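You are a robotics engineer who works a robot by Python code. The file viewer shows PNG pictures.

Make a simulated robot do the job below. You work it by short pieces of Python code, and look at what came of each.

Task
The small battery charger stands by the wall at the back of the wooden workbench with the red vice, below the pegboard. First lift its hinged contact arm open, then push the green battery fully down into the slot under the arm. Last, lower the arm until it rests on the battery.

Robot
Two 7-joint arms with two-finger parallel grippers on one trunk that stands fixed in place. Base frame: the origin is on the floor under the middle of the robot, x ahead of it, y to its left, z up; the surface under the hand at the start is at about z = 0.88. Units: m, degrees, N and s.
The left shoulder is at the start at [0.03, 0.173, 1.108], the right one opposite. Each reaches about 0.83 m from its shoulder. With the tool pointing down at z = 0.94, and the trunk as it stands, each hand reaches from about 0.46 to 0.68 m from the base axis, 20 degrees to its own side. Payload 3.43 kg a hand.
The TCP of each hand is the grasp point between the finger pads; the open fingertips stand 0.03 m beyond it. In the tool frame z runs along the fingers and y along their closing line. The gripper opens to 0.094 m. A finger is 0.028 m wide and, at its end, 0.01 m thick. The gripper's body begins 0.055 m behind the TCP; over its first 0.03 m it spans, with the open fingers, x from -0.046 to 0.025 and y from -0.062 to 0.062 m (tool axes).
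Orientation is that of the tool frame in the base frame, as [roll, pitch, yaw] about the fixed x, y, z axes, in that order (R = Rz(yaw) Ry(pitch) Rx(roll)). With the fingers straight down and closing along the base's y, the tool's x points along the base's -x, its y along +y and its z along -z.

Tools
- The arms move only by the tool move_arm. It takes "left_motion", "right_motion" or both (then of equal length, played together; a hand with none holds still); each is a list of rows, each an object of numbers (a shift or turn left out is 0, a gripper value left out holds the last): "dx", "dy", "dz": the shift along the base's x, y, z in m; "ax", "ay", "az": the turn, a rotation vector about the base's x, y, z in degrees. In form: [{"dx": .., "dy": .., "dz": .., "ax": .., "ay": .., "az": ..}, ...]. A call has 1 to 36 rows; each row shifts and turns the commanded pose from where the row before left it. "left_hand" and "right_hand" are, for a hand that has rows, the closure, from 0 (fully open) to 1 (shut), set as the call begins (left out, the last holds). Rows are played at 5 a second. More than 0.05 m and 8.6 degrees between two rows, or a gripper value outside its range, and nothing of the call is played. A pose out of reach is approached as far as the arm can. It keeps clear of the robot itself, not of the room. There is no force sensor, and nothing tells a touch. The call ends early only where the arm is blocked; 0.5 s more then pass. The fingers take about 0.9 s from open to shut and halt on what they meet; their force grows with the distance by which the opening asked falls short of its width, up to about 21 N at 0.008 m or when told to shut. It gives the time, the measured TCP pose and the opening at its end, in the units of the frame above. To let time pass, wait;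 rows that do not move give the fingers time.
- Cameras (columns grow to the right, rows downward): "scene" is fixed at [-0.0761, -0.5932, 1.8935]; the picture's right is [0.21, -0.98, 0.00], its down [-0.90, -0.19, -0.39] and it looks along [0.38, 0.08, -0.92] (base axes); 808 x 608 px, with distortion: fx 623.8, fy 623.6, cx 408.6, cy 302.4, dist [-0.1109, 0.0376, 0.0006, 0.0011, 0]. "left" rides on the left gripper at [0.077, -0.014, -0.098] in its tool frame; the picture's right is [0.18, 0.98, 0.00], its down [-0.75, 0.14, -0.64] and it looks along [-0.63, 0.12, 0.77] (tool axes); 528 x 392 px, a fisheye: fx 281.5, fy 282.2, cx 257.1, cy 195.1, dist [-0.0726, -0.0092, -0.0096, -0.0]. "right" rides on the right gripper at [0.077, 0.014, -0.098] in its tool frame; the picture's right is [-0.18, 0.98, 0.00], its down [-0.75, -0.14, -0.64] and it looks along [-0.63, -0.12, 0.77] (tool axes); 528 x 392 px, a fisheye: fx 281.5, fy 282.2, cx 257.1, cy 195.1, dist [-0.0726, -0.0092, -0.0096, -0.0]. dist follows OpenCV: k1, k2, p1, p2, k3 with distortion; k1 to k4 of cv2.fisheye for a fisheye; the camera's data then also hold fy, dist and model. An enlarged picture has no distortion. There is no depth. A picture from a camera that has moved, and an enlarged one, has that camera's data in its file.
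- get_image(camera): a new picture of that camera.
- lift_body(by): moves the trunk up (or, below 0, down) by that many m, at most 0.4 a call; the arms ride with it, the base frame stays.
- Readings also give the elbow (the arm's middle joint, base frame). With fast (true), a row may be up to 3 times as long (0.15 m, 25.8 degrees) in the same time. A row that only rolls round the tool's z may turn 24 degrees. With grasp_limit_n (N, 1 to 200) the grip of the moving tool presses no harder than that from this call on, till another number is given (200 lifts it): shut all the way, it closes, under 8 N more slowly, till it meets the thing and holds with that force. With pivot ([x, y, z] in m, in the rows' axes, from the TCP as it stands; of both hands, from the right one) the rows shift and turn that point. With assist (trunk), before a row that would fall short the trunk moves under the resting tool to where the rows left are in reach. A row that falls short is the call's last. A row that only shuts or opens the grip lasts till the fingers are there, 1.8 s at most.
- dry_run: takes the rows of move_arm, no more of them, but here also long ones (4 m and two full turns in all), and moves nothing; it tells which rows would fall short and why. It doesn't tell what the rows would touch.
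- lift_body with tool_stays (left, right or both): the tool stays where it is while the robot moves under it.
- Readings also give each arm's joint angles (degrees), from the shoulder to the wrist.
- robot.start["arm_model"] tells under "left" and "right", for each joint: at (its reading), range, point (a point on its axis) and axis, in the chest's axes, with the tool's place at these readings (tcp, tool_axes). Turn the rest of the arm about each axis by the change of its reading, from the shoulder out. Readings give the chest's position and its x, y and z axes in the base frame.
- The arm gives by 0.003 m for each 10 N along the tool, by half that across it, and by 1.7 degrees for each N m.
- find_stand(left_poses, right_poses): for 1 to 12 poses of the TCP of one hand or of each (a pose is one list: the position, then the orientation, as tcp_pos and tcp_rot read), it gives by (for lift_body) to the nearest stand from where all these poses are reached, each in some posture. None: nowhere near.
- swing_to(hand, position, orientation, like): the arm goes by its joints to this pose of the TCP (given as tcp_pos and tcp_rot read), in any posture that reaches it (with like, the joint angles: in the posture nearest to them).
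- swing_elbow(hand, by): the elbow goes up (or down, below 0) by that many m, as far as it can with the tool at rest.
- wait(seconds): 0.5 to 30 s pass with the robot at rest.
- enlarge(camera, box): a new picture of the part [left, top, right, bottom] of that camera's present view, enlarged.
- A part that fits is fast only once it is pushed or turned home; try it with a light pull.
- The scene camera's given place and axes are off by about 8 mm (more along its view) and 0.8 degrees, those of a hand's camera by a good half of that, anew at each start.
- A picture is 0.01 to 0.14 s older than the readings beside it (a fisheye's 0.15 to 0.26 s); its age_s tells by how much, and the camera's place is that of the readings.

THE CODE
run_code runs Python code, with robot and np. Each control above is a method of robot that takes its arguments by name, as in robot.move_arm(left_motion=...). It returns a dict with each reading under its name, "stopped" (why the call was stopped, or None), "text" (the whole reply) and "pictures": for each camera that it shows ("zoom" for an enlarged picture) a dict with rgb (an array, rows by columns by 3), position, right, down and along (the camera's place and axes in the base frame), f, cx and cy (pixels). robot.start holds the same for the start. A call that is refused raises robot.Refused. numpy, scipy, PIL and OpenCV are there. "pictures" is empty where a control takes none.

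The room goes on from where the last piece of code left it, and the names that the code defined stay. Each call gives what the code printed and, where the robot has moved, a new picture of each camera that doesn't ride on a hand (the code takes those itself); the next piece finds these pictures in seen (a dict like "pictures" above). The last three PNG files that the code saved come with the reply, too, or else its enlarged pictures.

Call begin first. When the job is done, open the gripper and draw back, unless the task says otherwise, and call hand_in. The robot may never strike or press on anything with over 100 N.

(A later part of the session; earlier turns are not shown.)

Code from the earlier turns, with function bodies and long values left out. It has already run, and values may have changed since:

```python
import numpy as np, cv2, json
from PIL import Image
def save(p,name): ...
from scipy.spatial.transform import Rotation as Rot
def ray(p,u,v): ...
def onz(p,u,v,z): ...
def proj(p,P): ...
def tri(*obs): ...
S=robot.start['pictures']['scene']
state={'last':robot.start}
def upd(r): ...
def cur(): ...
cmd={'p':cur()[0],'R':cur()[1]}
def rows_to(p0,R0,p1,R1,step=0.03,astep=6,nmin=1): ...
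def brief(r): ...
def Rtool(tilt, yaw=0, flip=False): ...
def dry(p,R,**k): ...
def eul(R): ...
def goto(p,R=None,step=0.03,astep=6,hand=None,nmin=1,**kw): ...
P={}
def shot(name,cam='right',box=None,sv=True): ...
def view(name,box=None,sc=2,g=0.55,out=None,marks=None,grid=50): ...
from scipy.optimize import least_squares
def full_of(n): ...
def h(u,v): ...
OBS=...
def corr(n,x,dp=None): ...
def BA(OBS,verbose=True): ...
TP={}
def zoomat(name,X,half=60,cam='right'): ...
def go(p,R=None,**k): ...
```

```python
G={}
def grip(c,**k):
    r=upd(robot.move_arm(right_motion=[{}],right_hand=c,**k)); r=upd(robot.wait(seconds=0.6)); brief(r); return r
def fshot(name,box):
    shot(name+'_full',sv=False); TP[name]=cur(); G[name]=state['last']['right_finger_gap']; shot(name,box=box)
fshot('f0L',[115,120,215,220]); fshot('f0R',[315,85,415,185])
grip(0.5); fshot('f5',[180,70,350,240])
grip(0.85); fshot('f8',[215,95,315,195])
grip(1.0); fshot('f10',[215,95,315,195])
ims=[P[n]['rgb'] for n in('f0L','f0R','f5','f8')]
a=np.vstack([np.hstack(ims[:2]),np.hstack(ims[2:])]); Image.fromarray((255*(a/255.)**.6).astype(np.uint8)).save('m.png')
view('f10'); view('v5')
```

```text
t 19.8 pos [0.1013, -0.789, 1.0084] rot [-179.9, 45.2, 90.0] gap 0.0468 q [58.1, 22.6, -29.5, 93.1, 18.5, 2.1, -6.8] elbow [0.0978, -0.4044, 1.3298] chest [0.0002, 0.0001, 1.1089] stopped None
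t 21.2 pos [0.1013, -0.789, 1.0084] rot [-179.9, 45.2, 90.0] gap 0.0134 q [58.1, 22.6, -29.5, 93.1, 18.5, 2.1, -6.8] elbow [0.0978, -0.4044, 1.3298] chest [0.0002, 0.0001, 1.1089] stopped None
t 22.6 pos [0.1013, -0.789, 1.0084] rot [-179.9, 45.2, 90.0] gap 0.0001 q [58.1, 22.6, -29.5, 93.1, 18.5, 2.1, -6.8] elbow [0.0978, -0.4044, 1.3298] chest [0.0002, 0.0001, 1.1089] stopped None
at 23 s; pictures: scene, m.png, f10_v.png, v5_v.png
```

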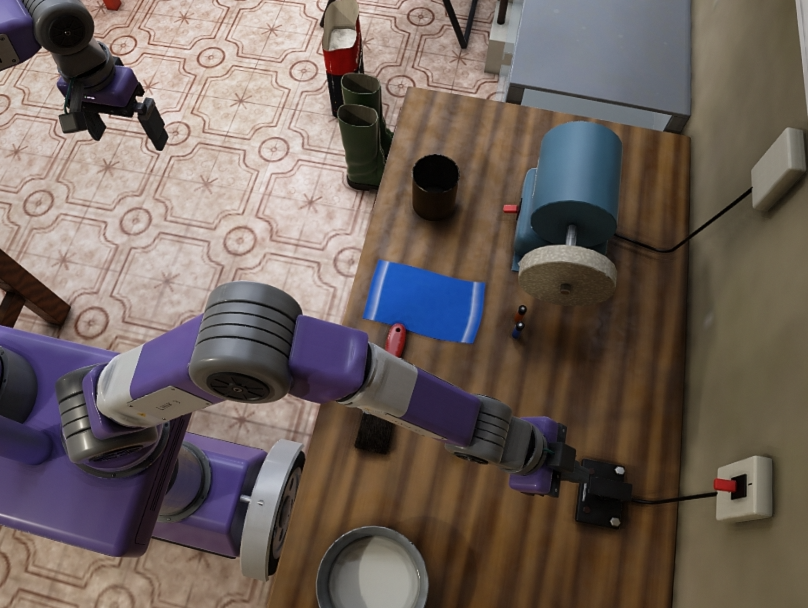

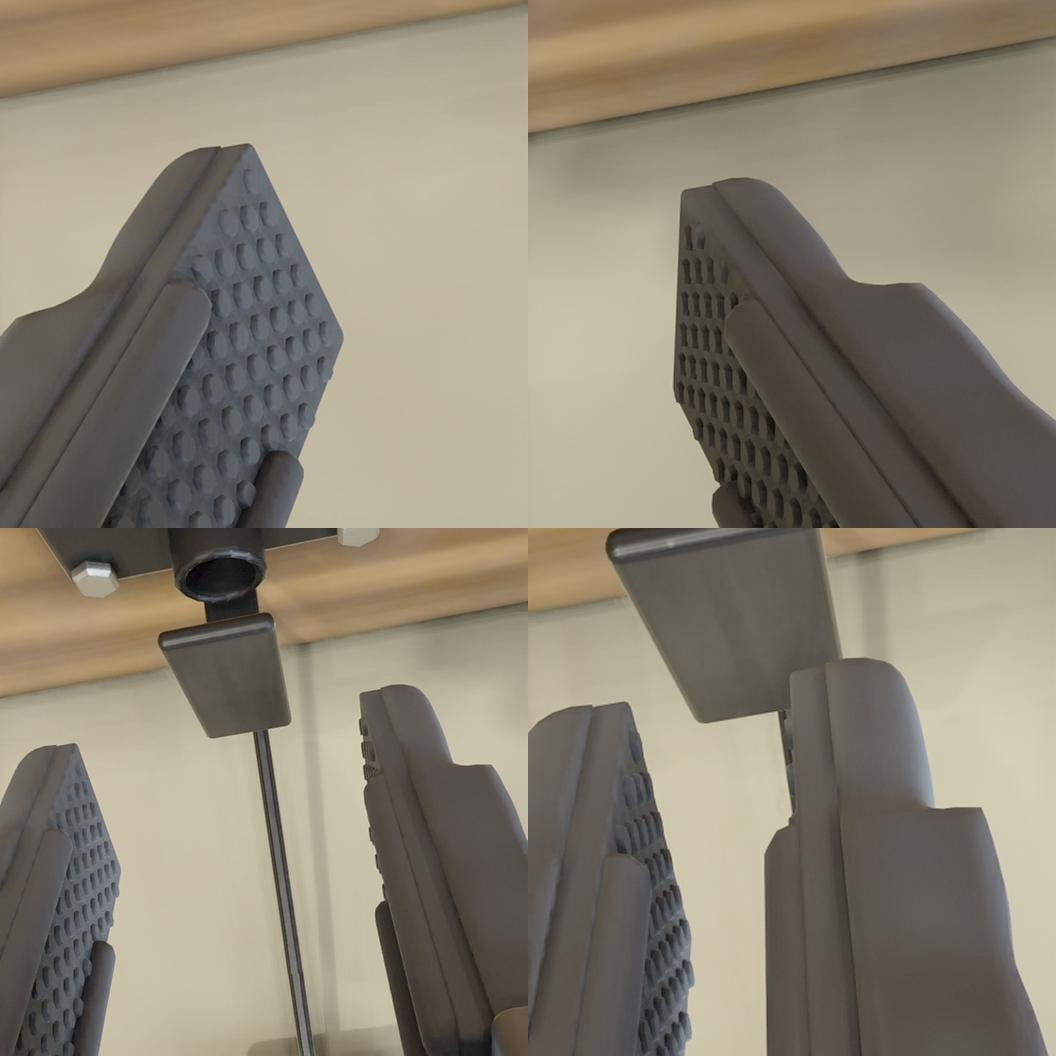

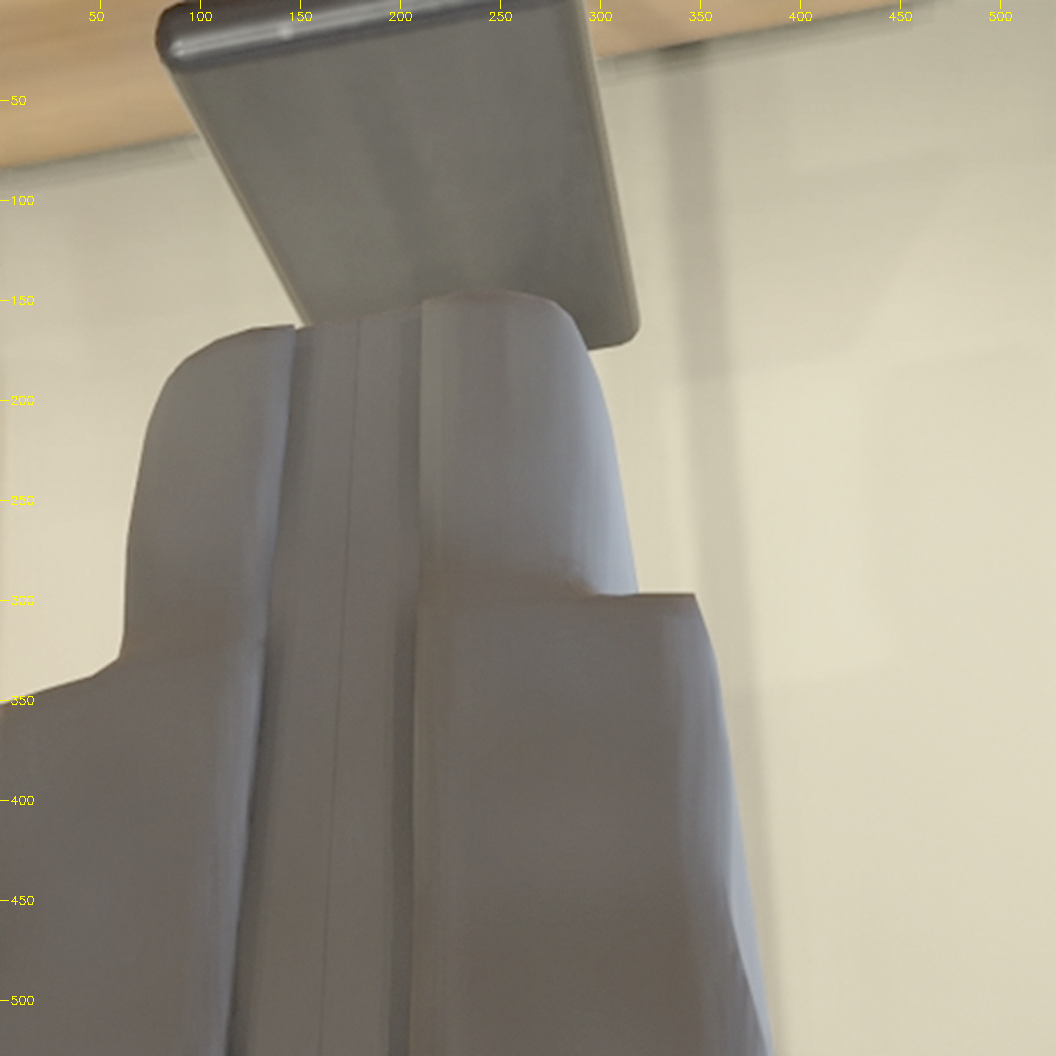

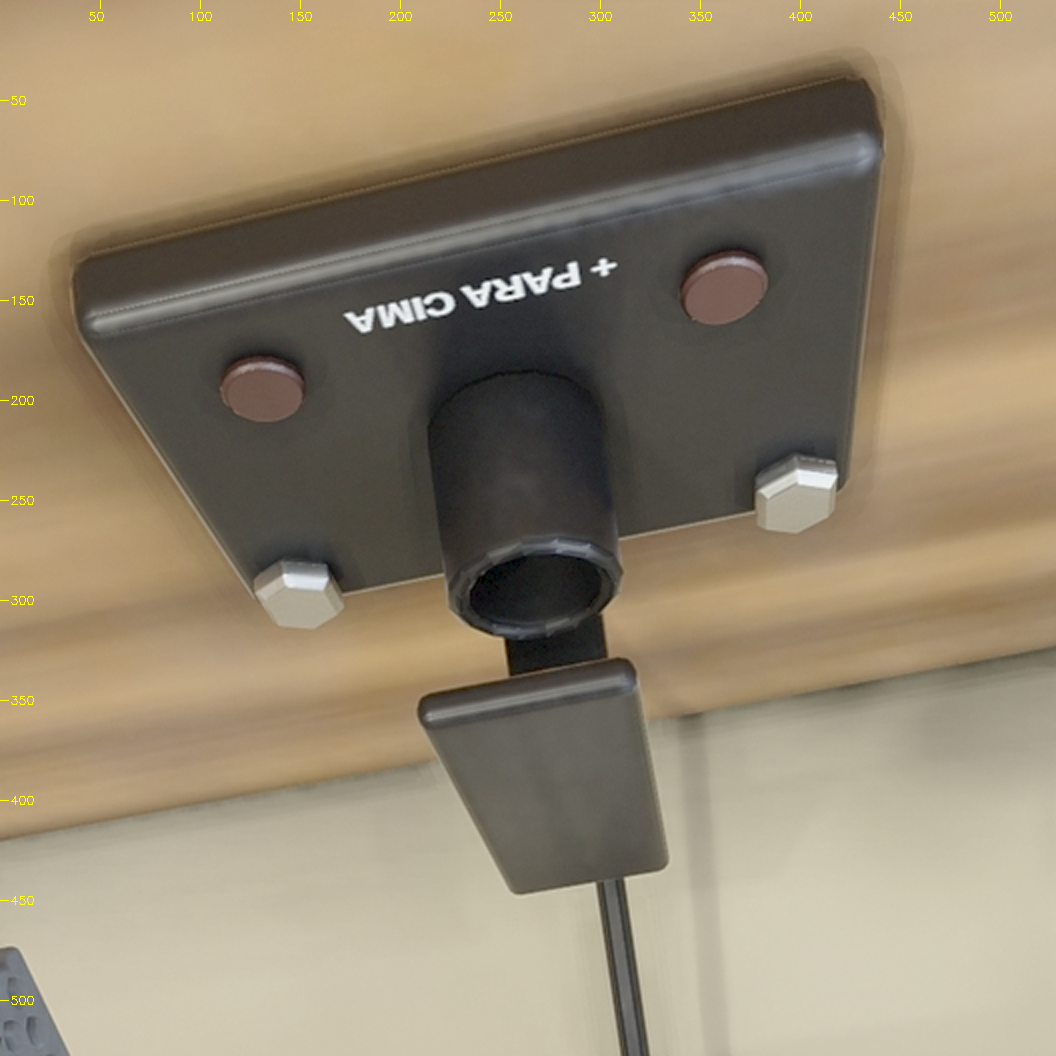

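```python
OBS['v5']=dict(plus=h(603,267),ledA=h(724,290),ledB=h(262,392),boltA=h(795,509),boltB=h(301,607),sock=h(535,589),aFA=h(630,680),aFB=h(425,716),aBA=h(666,866),aBB=h(514,893))
FO=[('f0L',-1,'n',(248,144)),('f0L',-1,'f',(343,335)),('f0R',1,'n',(154,191)),('f0R',1,'f',(147,395)),('f5',-1,'n',(75,216)),('f5',1,'n',(361,164)),('f8',-1,'n',(99,174)),('f8',1,'n',(263,144))]
# nominal mount from many readings
def mount(n):
    F=P[n+'_full']; p,R=TP[n]; return R.inv().apply(F['position']-p), R.inv().as_matrix()@np.stack([F['right'],F['down'],F['along']],1)
for n in TP: print(n,mount(n)[0],mount(n)[1].T.ravel())
M0=np.mean([mount(n)[0] for n in('f5','f8','f10')],0); A0=np.mean([mount(n)[1] for n in('f5','f8','f10')],0); A0=Rot.from_matrix(A0).as_matrix()
def toolpose(n):
    F=P[full_of(n)]; A=np.stack([F['right'],F['down'],F['along']],1); R=Rot.from_matrix(A@A0.T); return F['position']-R.apply(M0),R
def BA(OBS,verbose=True):
    names=sorted({k for o in OBS.values() for k in o if sum(k in o2 for o2 in OBS.values())>1})
    X0=[tri(*[(P[n],*o[k]) for n,o in OBS.items() if k in o])[0] for k in names]
    vs=sorted({full_of(n) for n in OBS if not n.startswith('s')})
    def res(x):
        fx=x[-4:]; x=x[:-4]
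        X=dict(zip(names,x[12:12+3*len(names)].reshape(-1,3))); D=dict(zip(vs,x[12+3*len(names):].reshape(-1,6))); out=[]
        for n,o in OBS.items():
            p=corr(n,x,D.get(full_of(n)))
            for k,uv in o.items():
                if k in X:
                    s=3 if k.startswith('a') else 1
                    out+=list((proj(p,X[k])[0]-uv)/s)
        for n,sg,w,uv in FO:
            p,R=toolpose(n); q=[fx[0]*(1 if w=='n' else -1)+fx[3],sg*(G[n]/2+fx[1]),fx[2]]
            out+=list((proj(corr(n,x),p+R.apply(q))[0]-uv)/2)
        out+=[(fx[0]-0.013)/0.002,fx[1]/0.001,(fx[2]-0.03)/0.001,fx[3]/0.0005]
        out+=list(x[:3]/0.004)+list(x[3:6]/0.006)+list(x[6:9]/0.007)+list(x[9:12]/0.01)
        for d in D.values(): out+=list(d[:3]/0.0005)+list(d[3:]/0.002)
        return np.array(out)
    x0=np.concatenate([np.zeros(12),np.ravel(X0),np.zeros(6*len(vs)),[.013,0,.03,0]])
    s=least_squares(res,x0,x_scale=0.001); xx=s.x[:-4]
    X=dict(zip(names,xx[12:12+3*len(names)].reshape(-1,3))); D=dict(zip(vs,xx[12+3*len(names):].reshape(-1,6)))
    C=np.sqrt(np.diag(np.linalg.inv(s.jac.T@s.jac)))
    if verbose:
        print('cost',s.cost,len(s.fun),'cam',s.x[:6],'+-',C[:6],'scene',s.x[6:12],'finger',s.x[-4:])
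        for i,k in enumerate(names): print(k,X[k],C[12+3*i:15+3*i])
        for k in D: print(k,D[k])
    return s.x[:12],X,D
CX,X,D=BA(OBS)
def C(n): return corr(n,CX,D.get(full_of(n)))
p=C('v5'); zs=X['sock'][2]
for a,b in [((469,600),(601,578)),((448,600),(622,575))]:
    print(np.linalg.norm(onz(p,*h(*a),zs)-onz(p,*h(*b),zs)))
p=C('v1b'); print('bat dia',np.linalg.norm(onz(p,222,330,X['bat'][2]-.003)-onz(p,323,322,X['bat'][2]-.003)))
```

```text
v5 [ 0.0758  0.0148 -0.0978] [-0.1836  0.983   0.0006 -0.754  -0.1404 -0.6416 -0.6306 -0.1183  0.7671]
f0L [ 0.0758  0.0148 -0.0978] [-0.1836  0.983   0.0006 -0.754  -0.1404 -0.6416 -0.6306 -0.1183  0.7671]
f0R [ 0.0758  0.0148 -0.0978] [-0.1836  0.983   0.0006 -0.754  -0.1404 -0.6416 -0.6306 -0.1183  0.7671]
f5 [ 0.0764  0.0148 -0.0975] [-0.1838  0.9829 -0.0014 -0.753  -0.1417 -0.6426 -0.6319 -0.117   0.7662]
f8 [ 0.0764  0.0148 -0.0975] [-0.1838  0.983  -0.0014 -0.753  -0.1417 -0.6426 -0.6319 -0.117   0.7662]
f10 [ 0.0764  0.0148 -0.0975] [-0.1838  0.983  -0.0014 -0.753  -0.1417 -0.6426 -0.6319 -0.117   0.7662]
cost 20.128125513414783 162 cam [ 0.0003  0.0014  0.0111  0.0008  0.0018 -0.0022] +- [0.0004 0.0008 0.0008 0.0032 0.0027 0.0021] scene [ 0.0006 -0.0054 -0.0003  0.0072  0.0014 -0.004 ] finger [ 0.0138  0.001   0.0301 -0.    ]
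aBA [ 0.1121 -0.8989  0.9469] [0.0006 0.0011 0.0011]
aBB [ 0.0879 -0.8991  0.9469] [0.0006 0.0011 0.0011]
aFA [ 0.112  -0.8358  0.9468] [0.0005 0.0008 0.001 ]
aFB [ 0.0881 -0.8357  0.9469] [0.0005 0.0008 0.001 ]
bat [ 0.1219 -0.6308  0.9273] [0.0005 0.0007 0.0016]
boltA [ 0.1401 -0.8948  0.8953] [0.0005 0.0008 0.0012]
boltB [ 0.0598 -0.8954  0.8953] [0.0005 0.0007 0.0012]
ledA [ 0.1301 -0.8498  0.892 ] [0.0005 0.0006 0.0011]
ledB [ 0.0696 -0.8498  0.8922] [0.0005 0.0006 0.0011]
plus [ 0.1156 -0.8429  0.8909] [0.0005 0.0006 0.0011]
sock [ 0.1    -0.87    0.9144] [0.0005 0.0007 0.0011]
v1 [-0.0001  0.      0.0001 -0.0006  0.0013  0.0001]
v2_full [ 0.0002  0.     -0.0001  0.0007 -0.0012  0.0004]
v3_full [-0.     -0.0004 -0.0002 -0.0012 -0.0003  0.0002]
v4_full [-0.      0.0004 -0.0002  0.0016  0.0004  0.0008]
v5_full [-0.0001 -0.      0.0004 -0.0008  0.0003 -0.    ]
0.0187339079239761
0.024566227275756275
bat dia 0.014538988079272473
at 23 s; pictures: none, as the robot has not moved
```

```python
R35=Rtool(35)
def tcp_for(g,R,tp=(0,0,0.022)): return np.array(g,float)-R.apply(tp)
g0=np.array([0.100,-0.843,0.944])
T0=tcp_for(g0,R35); print(T0)
cmd['p'],cmd['R']=cur()
goto(T0-R35.apply([0,0,0.03]),R35,hand=0.5,step=0.015,astep=3)
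upd(robot.wait(seconds=0.5))
zoomat('v6',[0.10,-0.86,0.925],90)
print(toolpose('v6')[0],cmd['p'])
view('v6',marks=[X[k] for k in X if k!='bat']+[g0])
```

```text
[ 0.1    -0.8304  0.962 ]
t 23.9 pos [0.1008, -0.8146, 0.9868] rot [-179.9, 34.9, 90.2] gap 0.0475 q [62.8, 30.9, -29.1, 76.9, 19.4, 21.1, -5.5] elbow [0.0995, -0.4305, 1.2961] chest [0.0001, 0.0002, 1.1089] stopped None
[ 0.1002 -0.8136  0.988 ] [ 0.1    -0.8132  0.9866]
at 24 s; pictures: scene, v6.png, v6_v.png
```

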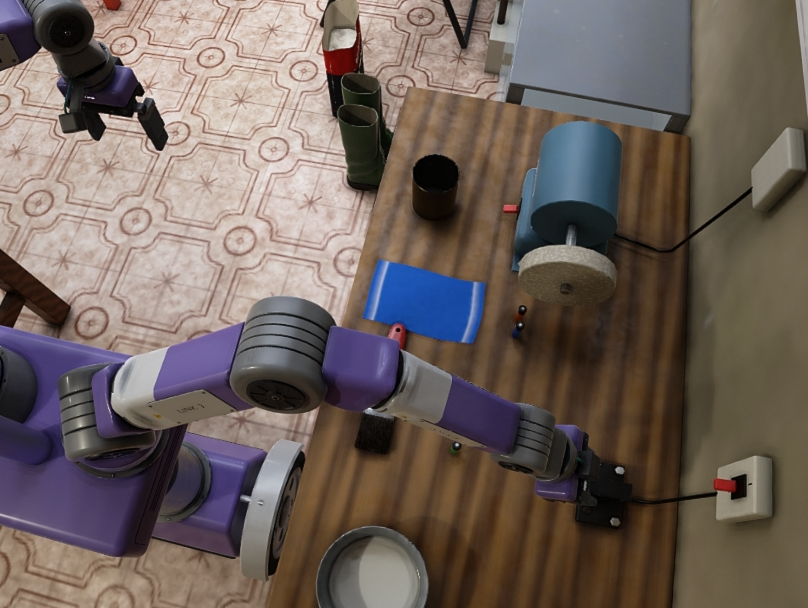

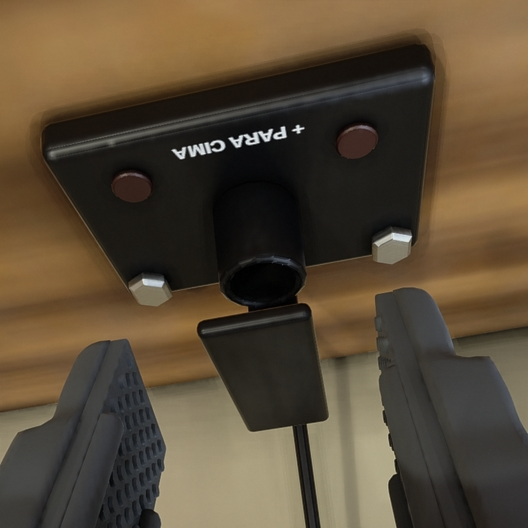

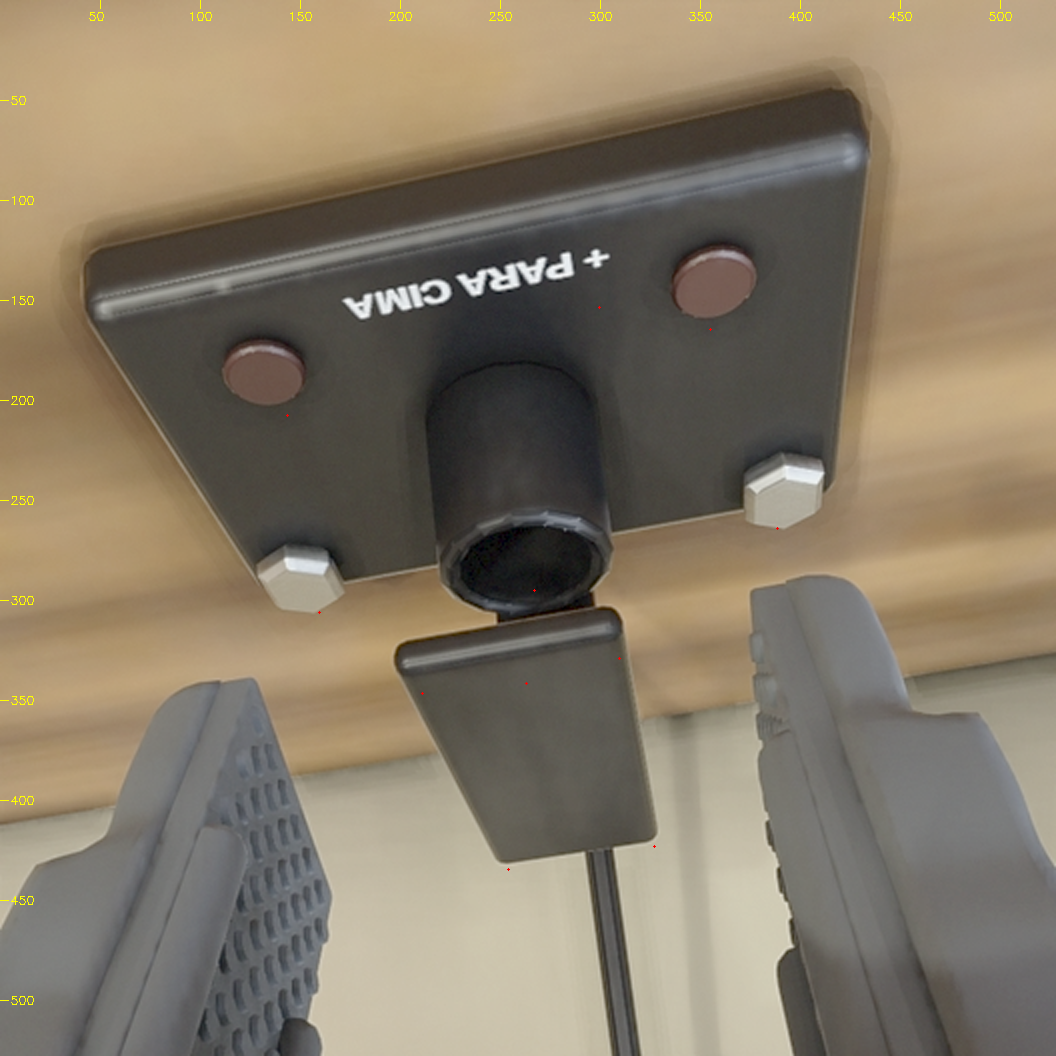

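```python
def view(name,box=None,sc=2,g=0.55,out=None,marks=None,grid=50,p=None):
    im=P[name]['rgb']
    if box is None: box=[0,0,im.shape[1],im.shape[0]]
    a=(255*(im[box[1]:box[3],box[0]:box[2]]/255.)**g).astype(np.uint8)
    a=np.ascontiguousarray(cv2.resize(a,None,fx=sc,fy=sc,interpolation=cv2.INTER_CUBIC))
    def T(u,v): return (int(round((u-box[0]+.5)*sc-.5)),int(round((v-box[1]+.5)*sc-.5)))
    if marks is not None:
        for u,v in proj(p or C(name),marks): cv2.circle(a,T(u,v),2,(255,0,0),-1)
    Image.fromarray(a).save(out or name+'_v.png')
def pnp(n,o,store=True):
    def res(d):
        p=corr(n,CX,d); out=[]
        for k,uv in o.items(): out+=list((proj(p,X[k])[0]-uv)/0.8)
        return np.array(out+list(d[:3]/0.001)+list(d[3:]/0.002))
    s=least_squares(res,np.zeros(6),x_scale=.001)
    if store: D[full_of(n)]=s.x
    print(n,'pnp',s.x,'cost',round(s.cost,2),'tcp',tp(n)[0],'cmd',cmd['p'])
def tp(n):
    p,R=toolpose(n); d=D.get(full_of(n))
    if d is None: return p,R
    R2=Rot.from_rotvec(d[3:])*R
    return p+R.apply(M0)+d[:3]-R2.apply(M0),R2
OBS['v6']=dict(plus=h(595,258),ledA=h(714,284),ledB=h(263,375),boltA=h(783,505),boltB=h(301,591),sock=h(526,563))
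pnp('v6',OBS['v6'])
goto(T0,R35,step=0.008)
upd(robot.wait(seconds=0.5))
zoomat('v7',[0.10,-0.86,0.925],100)
view('v7',marks=[X[k] for k in X if k!='bat']+[g0])
```

```text
v6 pnp [ 0.0006 -0.0001 -0.0007  0.0012  0.0002  0.0009] cost 2.11 tcp [ 0.1009 -0.8137  0.9871] cmd [ 0.1    -0.8132  0.9866]
t 25.6 pos [0.1013, -0.8304, 0.9608] rot [-179.9, 34.9, 90.0] gap 0.0475 q [65.9, 36.0, -27.0, 71.5, 21.0, 21.2, -6.1] elbow [0.1036, -0.449, 1.2683] chest [0.0002, -0.0, 1.1089] stopped None
at 26 s; pictures: scene, v7.png, v7_v.png
```

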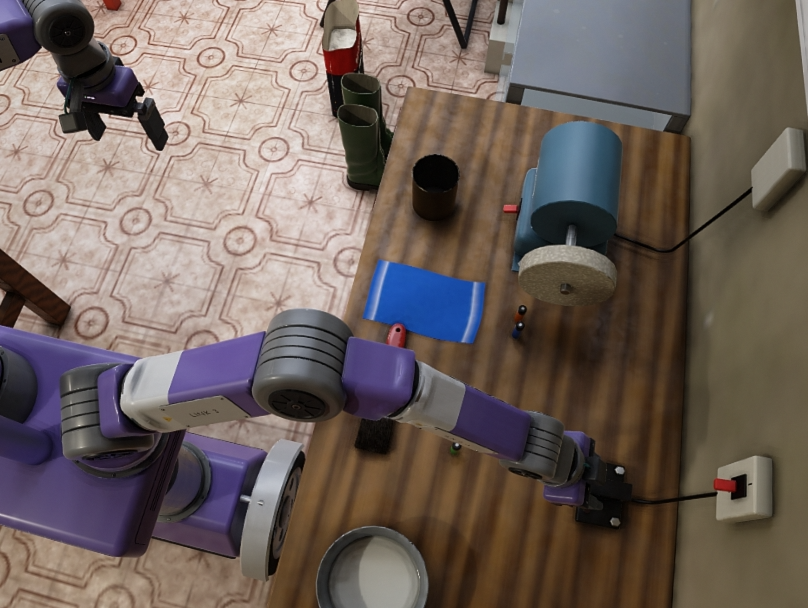

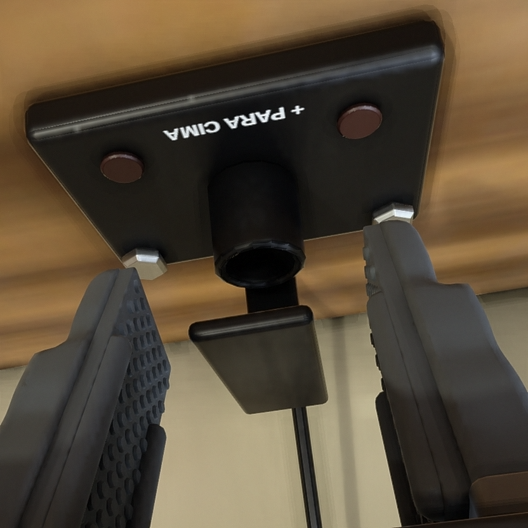

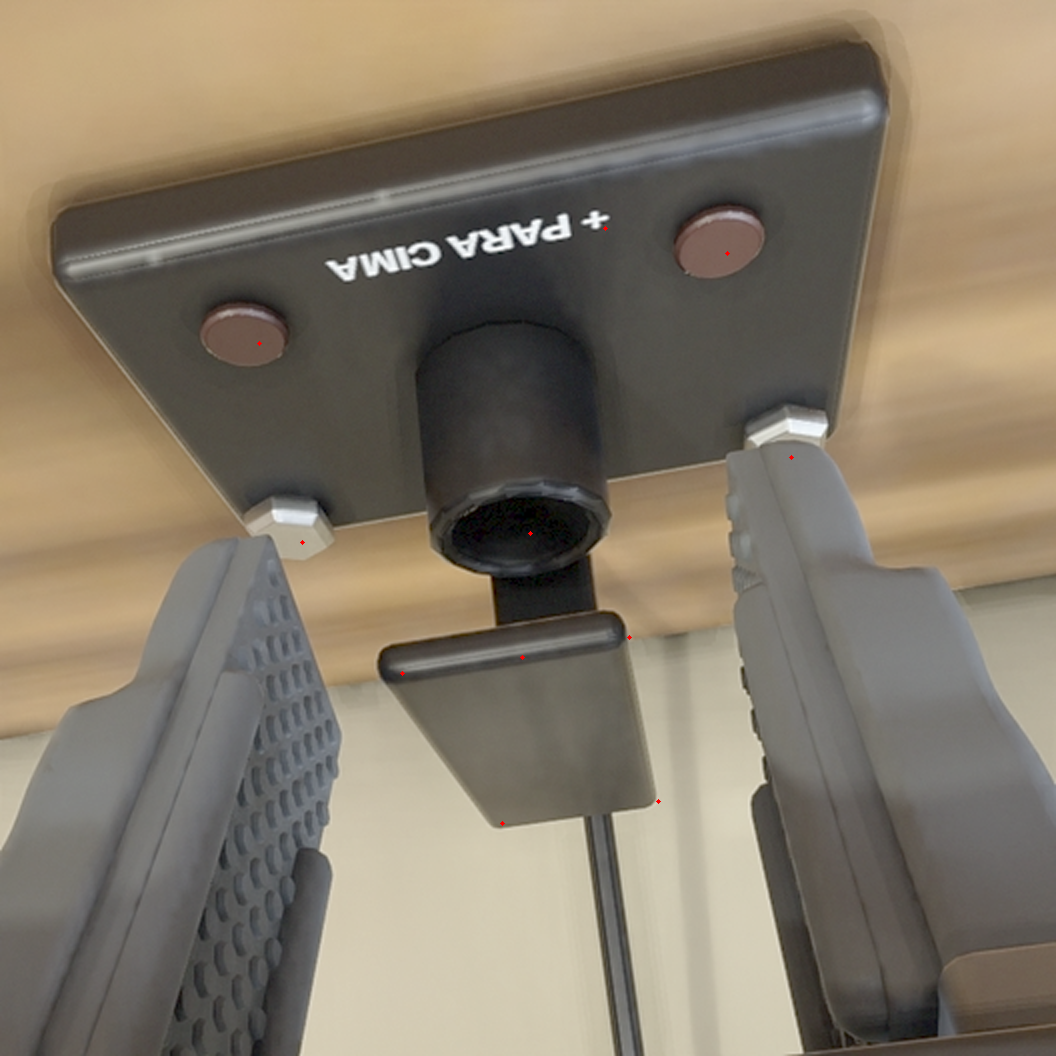

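```python
OBS['v7']=dict(plus=h(594,219),ledA=h(720,246),ledB=h(244,338),sock=h(520,528))
pnp('v7',OBS['v7'])
e=tp('v7')[0]-cmd['p']; print('err',e)
cmd['p']=cmd['p']+np.array([e[0],0,0])
goto(T0,R35)
grip(1.0,grasp_limit_n=6); r=upd(robot.wait(seconds=1.0)); brief(r)
zoomat('v8',[0.10,-0.86,0.925],100)
```

```text
v7 pnp [ 0.001  -0.0018 -0.0003 -0.0006 -0.0004  0.0007] cost 3.98 tcp [ 0.1011 -0.8292  0.9619] cmd [ 0.1    -0.8304  0.962 ]
err [ 0.0011  0.0012 -0.0001]
t 26.5 pos [0.0983, -0.8315, 0.9633] rot [-180.0, 35.1, 90.0] gap 0.0475 q [66.3, 35.8, -26.8, 71.5, 21.1, 21.2, -6.4] elbow [0.1017, -0.4492, 1.2668] chest [0.0001, 0.0001, 1.1089] stopped None
t 29.1 pos [0.0991, -0.8306, 0.964] rot [179.9, 35.1, 90.0] gap 0.026 q [66.3, 35.8, -26.7, 71.5, 21.1, 21.3, -6.4] elbow [0.1017, -0.4492, 1.2668] chest [0.0005, 0.0002, 1.1089] stopped None
t 30.1 pos [0.0991, -0.8306, 0.964] rot [179.9, 35.1, 90.0] gap 0.026 q [66.3, 35.8, -26.7, 71.5, 21.1, 21.2, -6.4] elbow [0.1017, -0.4492, 1.2668] chest [0.0005, 0.0002, 1.1089] stopped None
at 30 s; pictures: scene, v8.png
```

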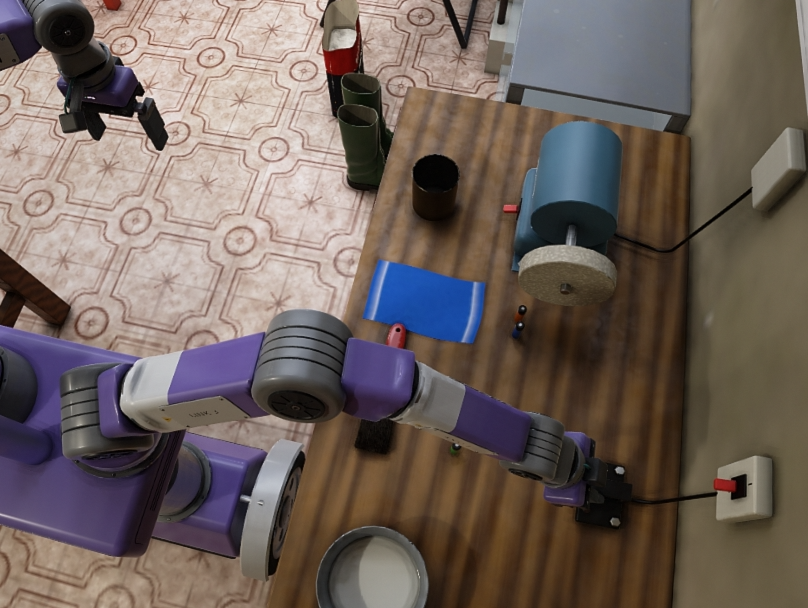

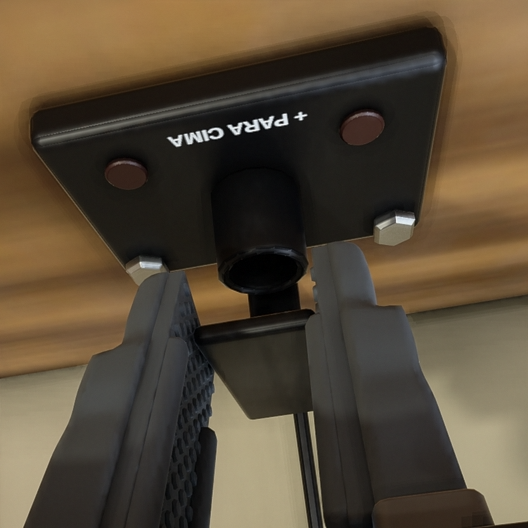

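```python
H=np.array([0.100,-0.894,0.944]); 
def path(pts,**k):
    rows=[];p=cmd['p']
    for q in pts:
        d=np.array(q)-p; rows.append(dict(dx=float(d[0]),dy=float(d[1]),dz=float(d[2]))); p=np.array(q)
    r=upd(robot.move_arm(right_motion=rows,**k))
    if r['stopped']: print(r['text']); cmd['p']=cur()[0]
    else: cmd['p']=p
    brief(r); return r
def arc(a0,a1,rad,H,off,da=3):
    n=int(np.ceil(abs(a1-a0)/da))
    return [H+rad*np.array([0,np.cos(a),np.sin(a)])+off for a in np.radians(np.linspace(a0,a1,n+1)[1:])]
off=T0-g0; rad=0.051
path(arc(0,30,rad,H,off))
upd(robot.wait(seconds=0.5))
zoomat('v9',[0.10,-0.86,0.935],110)
view('v9')
```

```text
t 32.4 pos [0.0997, -0.8361, 0.9894] rot [180.0, 34.7, 90.0] gap 0.026 q [65.6, 34.7, -28.4, 68.4, 20.1, 25.7, -5.0] elbow [0.1015, -0.4465, 1.2714] chest [0.0011, 0.0009, 1.111] stopped None
at 33 s; pictures: scene, v9.png, v9_v.png
```

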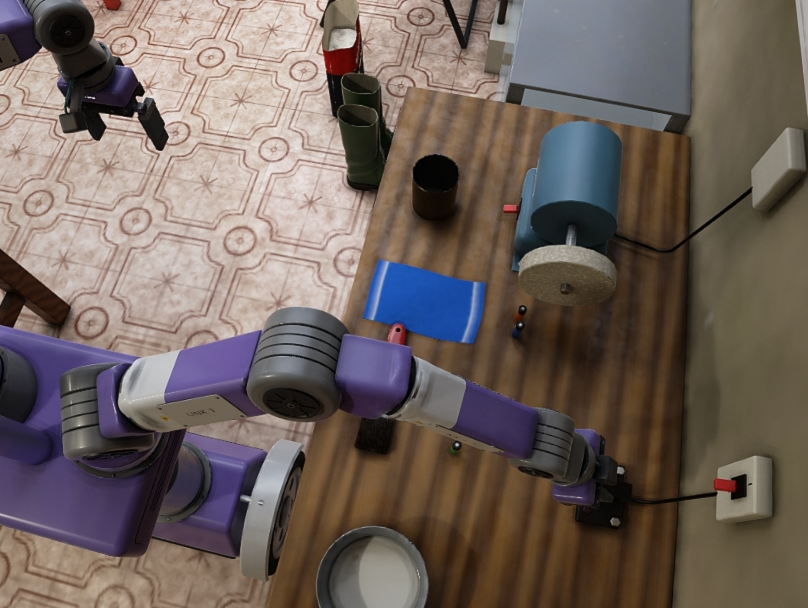

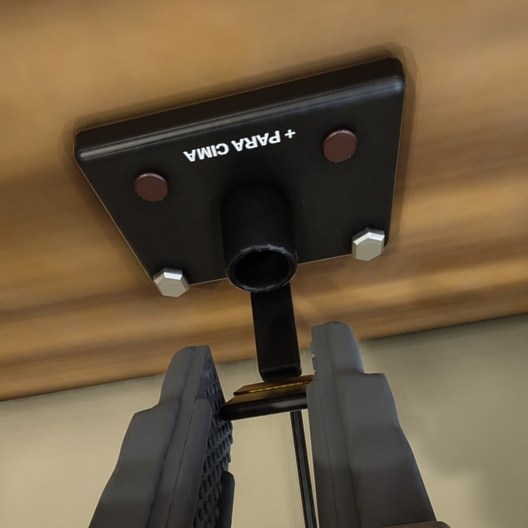

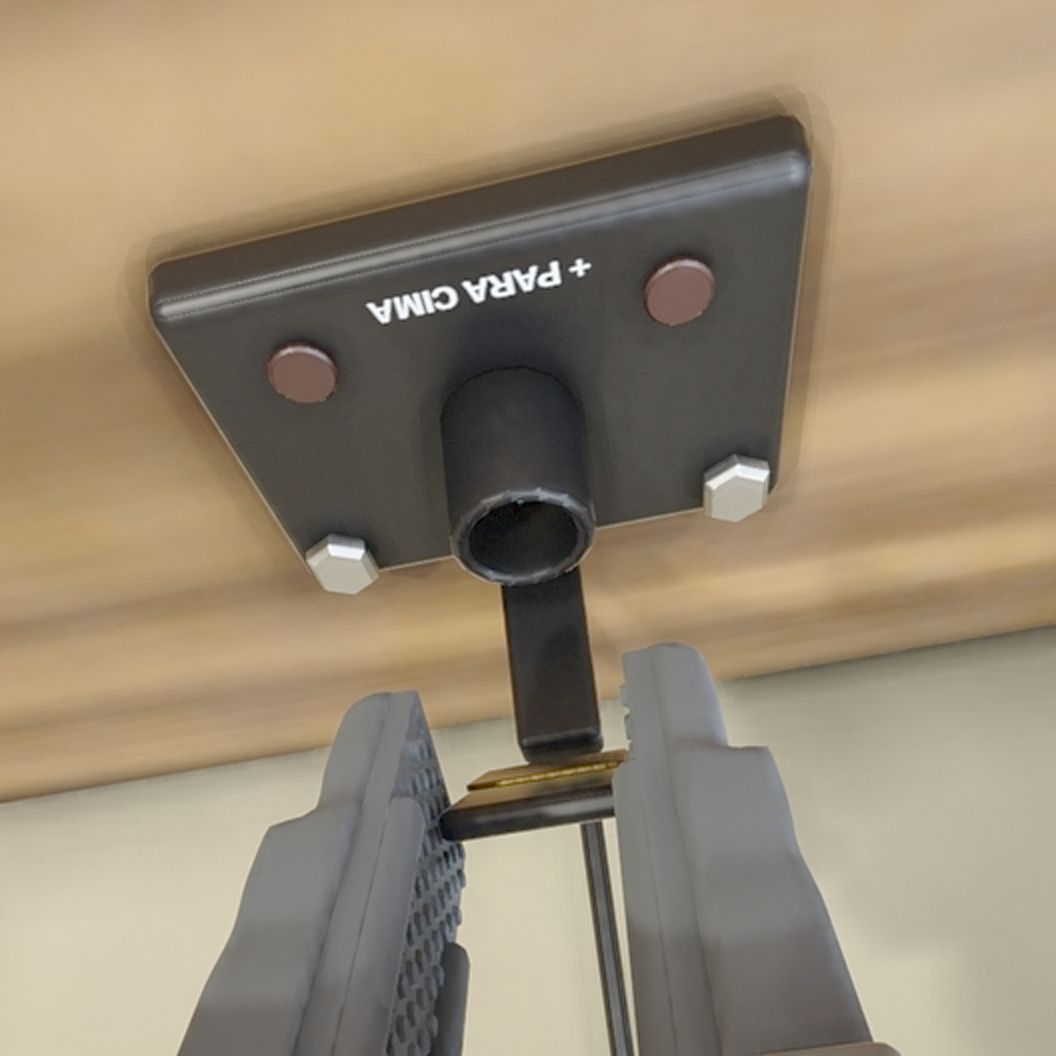

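```python
def onx(p,u,v,x):
    o,d=ray(p,u,v); return o+d*(x-o[0])/d[0]
OBS['v9']=dict(plus=h(580,268),ledA=h(679,292),ledB=h(303,375),boltA=h(736,499),boltB=h(343,574),sock=h(523,537))
pnp('v9',OBS['v9'])
p=C('v9'); print('tip',onx(p,*h(443,825),0.0872),'post',onx(p,*h(519,745),0.093),onx(p,*h(601,733),0.107))
path(arc(30,60,rad,H,off))
upd(robot.wait(seconds=0.5))
zoomat('v10',[0.10,-0.87,0.94],100)
view('v10')
```

```text
v9 pnp [ 0.0008 -0.001   0.0007 -0.0006 -0.0003  0.0007] cost 1.92 tcp [ 0.1    -0.8363  0.9887] cmd [ 0.1    -0.8372  0.9875]
tip [ 0.0872 -0.8469  0.9739] post [ 0.093  -0.8896  0.9428] [ 0.107  -0.9226  0.9266]
t 35.2 pos [0.0998, -0.8535, 1.0075] rot [180.0, 34.8, 90.1] gap 0.0262 q [67.1, 36.9, -29.0, 60.2, 20.0, 31.8, -3.7] elbow [0.0979, -0.4515, 1.2655] chest [0.001, 0.0013, 1.111] stopped None
at 36 s; pictures: scene, v10.png, v10_v.png
```

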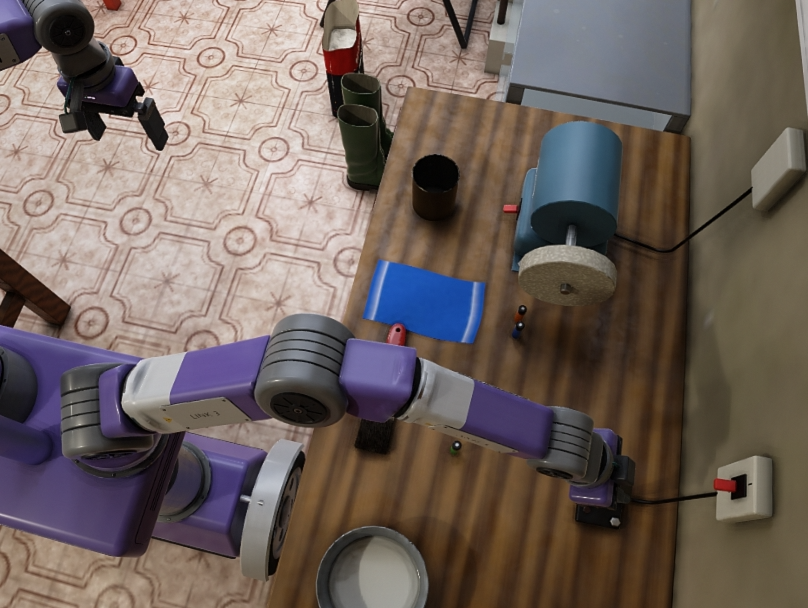

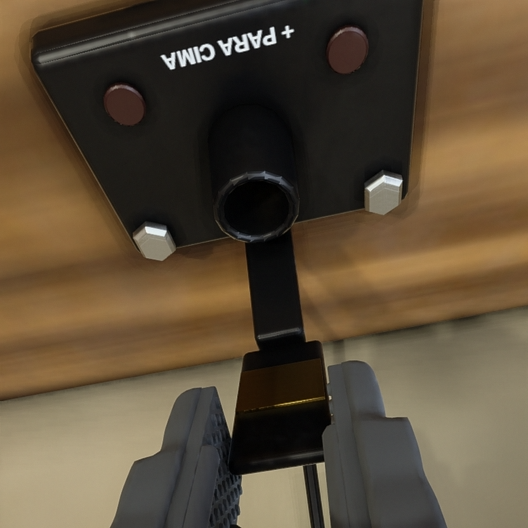

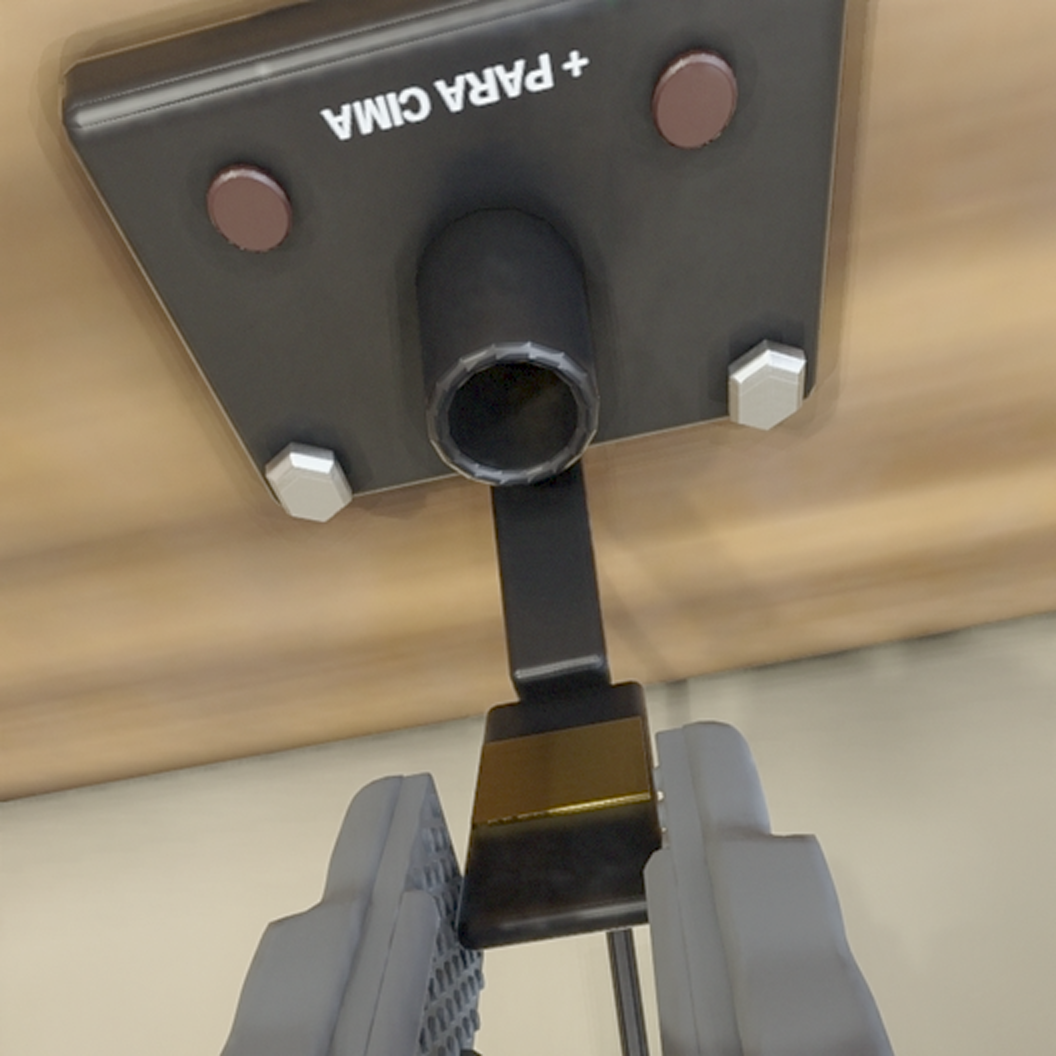

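```python
OBS['v10']=dict(plus=h(575,64),ledA=h(695,102),ledB=h(249,210),boltA=h(766,399),boltB=h(311,495),sock=h(513,414))
pnp('v10',OBS['v10'])
p=C('v10'); print('tip',onx(p,*h(458,928),0.0868),'back',onx(p,*h(487,708),0.087),'brass',onx(p,*h(483,742),0.087),onx(p,*h(472,826),0.087))
print('post',tri((C('v9'),*h(560,739)),(C('v10'),*h(560,668))))
for n,uv in [('v3',(838,660)),('v3',(815,642)),('v4',(410,830)),('v4',(428,806))]:
    print(n,onx(C(n),*h(*uv),0.1128 if n=='v3' else 0.0872))
def ony(p,u,v,y):
    o,d=ray(p,u,v); return o+d*(y-o[1])/d[1]
for y in(-0.896,-0.898,-0.90,-0.902): print(ony(p,*h(487,708),y),ony(p,*h(641,686),y))
```

```text
v10 pnp [ 0.0011 -0.0012 -0.0002  0.0008 -0.      0.0017] cost 6.34 tcp [ 0.1    -0.854   1.0077] cmd [ 0.1    -0.8559  1.0062]
tip [ 0.0868 -0.8653  0.9936] back [ 0.087  -0.8993  0.9417] brass [ 0.087  -0.8927  0.9519] [ 0.087  -0.8783  0.9735]
post (array([ 0.1004, -0.892 ,  0.9417]), [0.0, 0.0])
v3 [ 0.1128 -0.8983  0.9467]
v3 [ 0.1128 -0.8951  0.9449]
v4 [ 0.0872 -0.8983  0.9459]
v4 [ 0.0872 -0.8944  0.944 ]
[ 0.0876 -0.896   0.9439] [ 0.1126 -0.896   0.9449]
[ 0.0872 -0.898   0.9425] [ 0.1126 -0.898   0.9436]
[ 0.0869 -0.9     0.9412] [ 0.1126 -0.9     0.9423]
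[ 0.0865 -0.902   0.9399] [ 0.1126 -0.902   0.9409]
at 36 s; pictures: none, as the robot has not moved
```

```python
H=np.array([0.100,-0.899,0.943])
err=np.array([0,0.0012,0.001])  # true minus commanded
off2=off-err
g=cmd['p']-off2-H; rad=np.hypot(g[1],g[2]); a=np.degrees(np.arctan2(g[2],g[1])); print(rad,a)
print(robot.dry_run(right_motion=[dict(dy=-0.033,dz=0.01),dict(dy=-0.02,dz=-0.003)])['text'])
path(arc(a,88,rad,H,off2))
upd(robot.wait(seconds=0.5))
zoomat('v11',[0.10,-0.89,0.95],100)
view('v11')
```

```text
0.05600276048885467 55.52521297969662
every row is in reach
t 38.5 pos [0.0999, -0.8856, 1.0182] rot [180.0, 34.8, 90.0] gap 0.0262 q [71.6, 44.4, -28.8, 42.5, 20.8, 41.5, -1.2] elbow [0.092, -0.4717, 1.2238] chest [0.0008, 0.0013, 1.111] stopped None
at 39 s; pictures: scene, v11.png, v11_v.png
```

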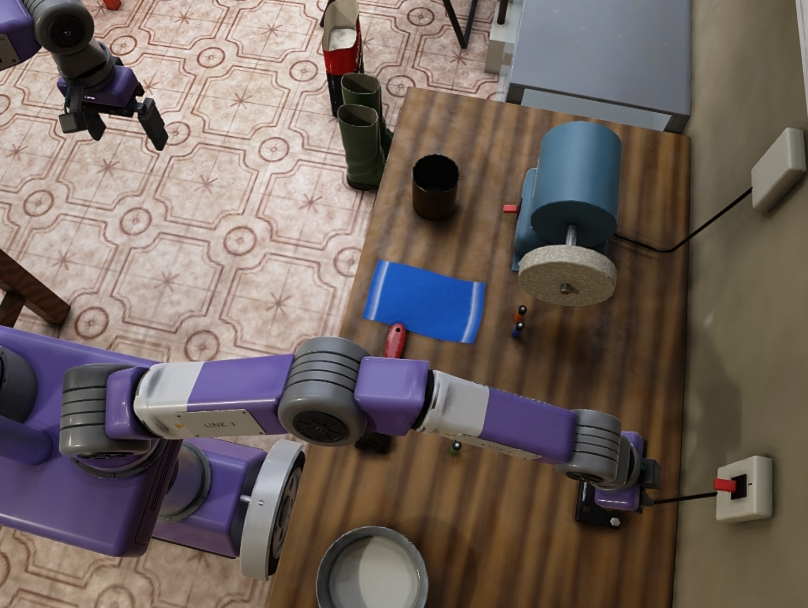

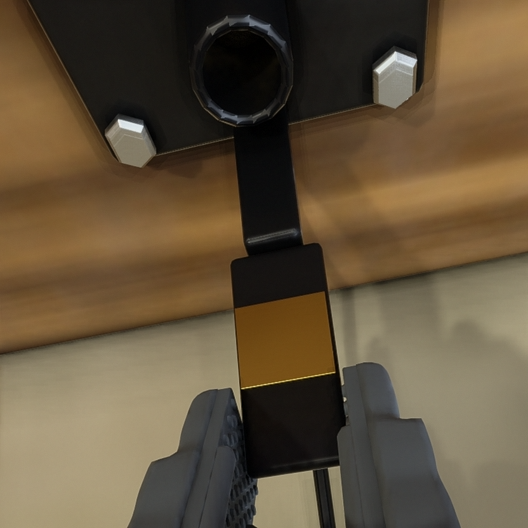

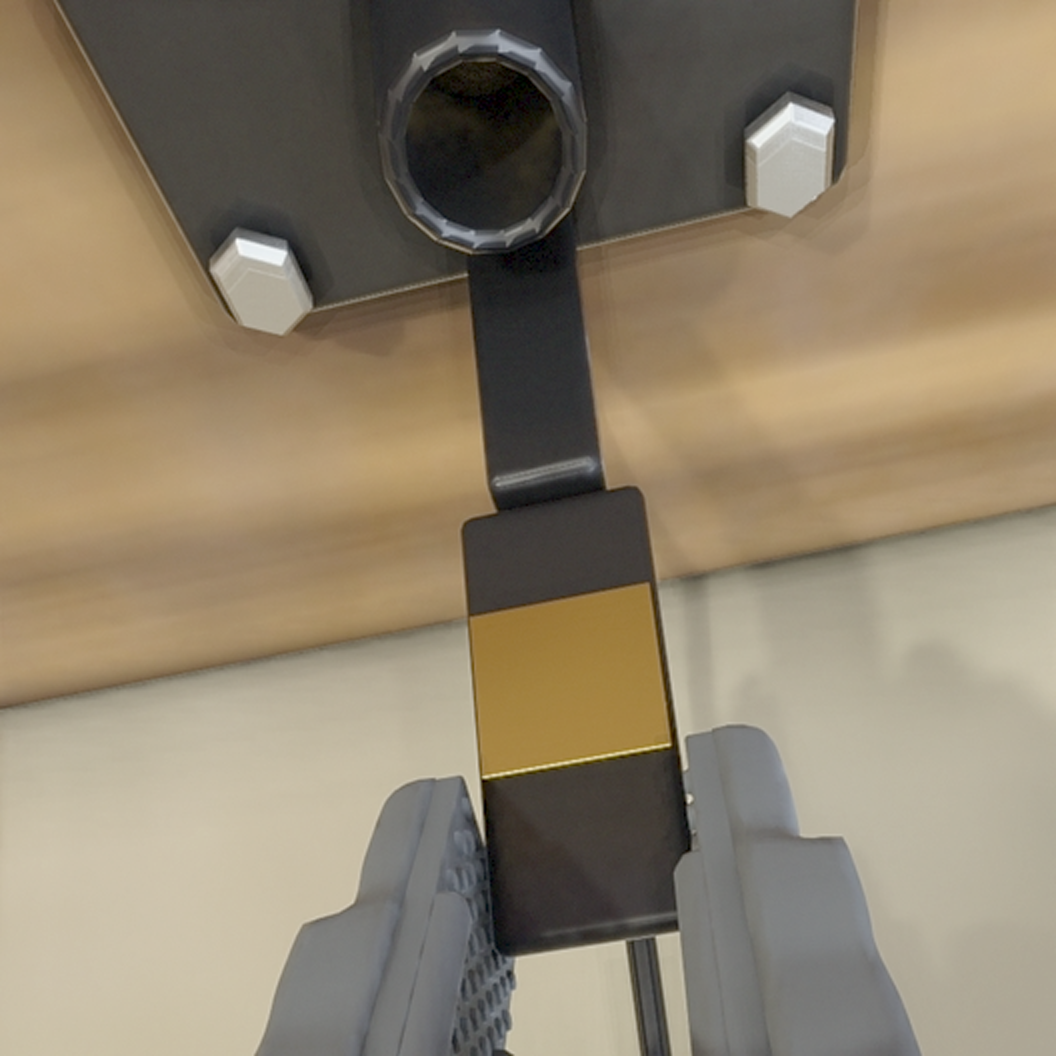

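```python
OBS['v11']=dict(boltA=h(789,177),boltB=h(267,298),sock=h(483,143))
pnp('v11',OBS['v11'])
p=C('v11'); print('tip',onx(p,*h(496,945),0.0868),'back',onx(p,*h(463,522),0.087))
def tool_uv(n,u,v,y):
    p=C(n); t,R=tp(n); o,d=ray(p,u,v); o=R.inv().apply(o-t); d=R.inv().apply(d); return o+d*(y-o[1])/d[1]
print('tip in tool',tool_uv('v10',*h(458,928),-0.0131),tool_uv('v11',*h(496,945),-0.0131))
path(arc(88,98,rad,H,off2,da=2))
upd(robot.wait(seconds=0.5))
zoomat('v12',[0.10,-0.89,0.95],100)
view('v12')
```

```text
v11 pnp [ 0.0007 -0.001   0.0004  0.003   0.0011  0.0017] cost 23.93 tcp [ 0.1003 -0.8846  1.0184] cmd [ 0.1    -0.8856  1.016 ]
tip [ 0.0868 -0.8999  1.0049] back [ 0.087  -0.8997  0.9401]
tip in tool [-0.0009 -0.0131  0.0176] [-0.0038 -0.0131  0.0182]
t 40.2 pos [0.1004, -0.8952, 1.0176] rot [-180.0, 34.9, 90.0] gap 0.0262 q [73.9, 48.2, -28.7, 34.4, 21.2, 45.5, 0.1] elbow [0.0869, -0.4792, 1.2008] chest [0.0009, 0.0013, 1.111] stopped None
at 41 s; pictures: scene, v12.png, v12_v.png
```

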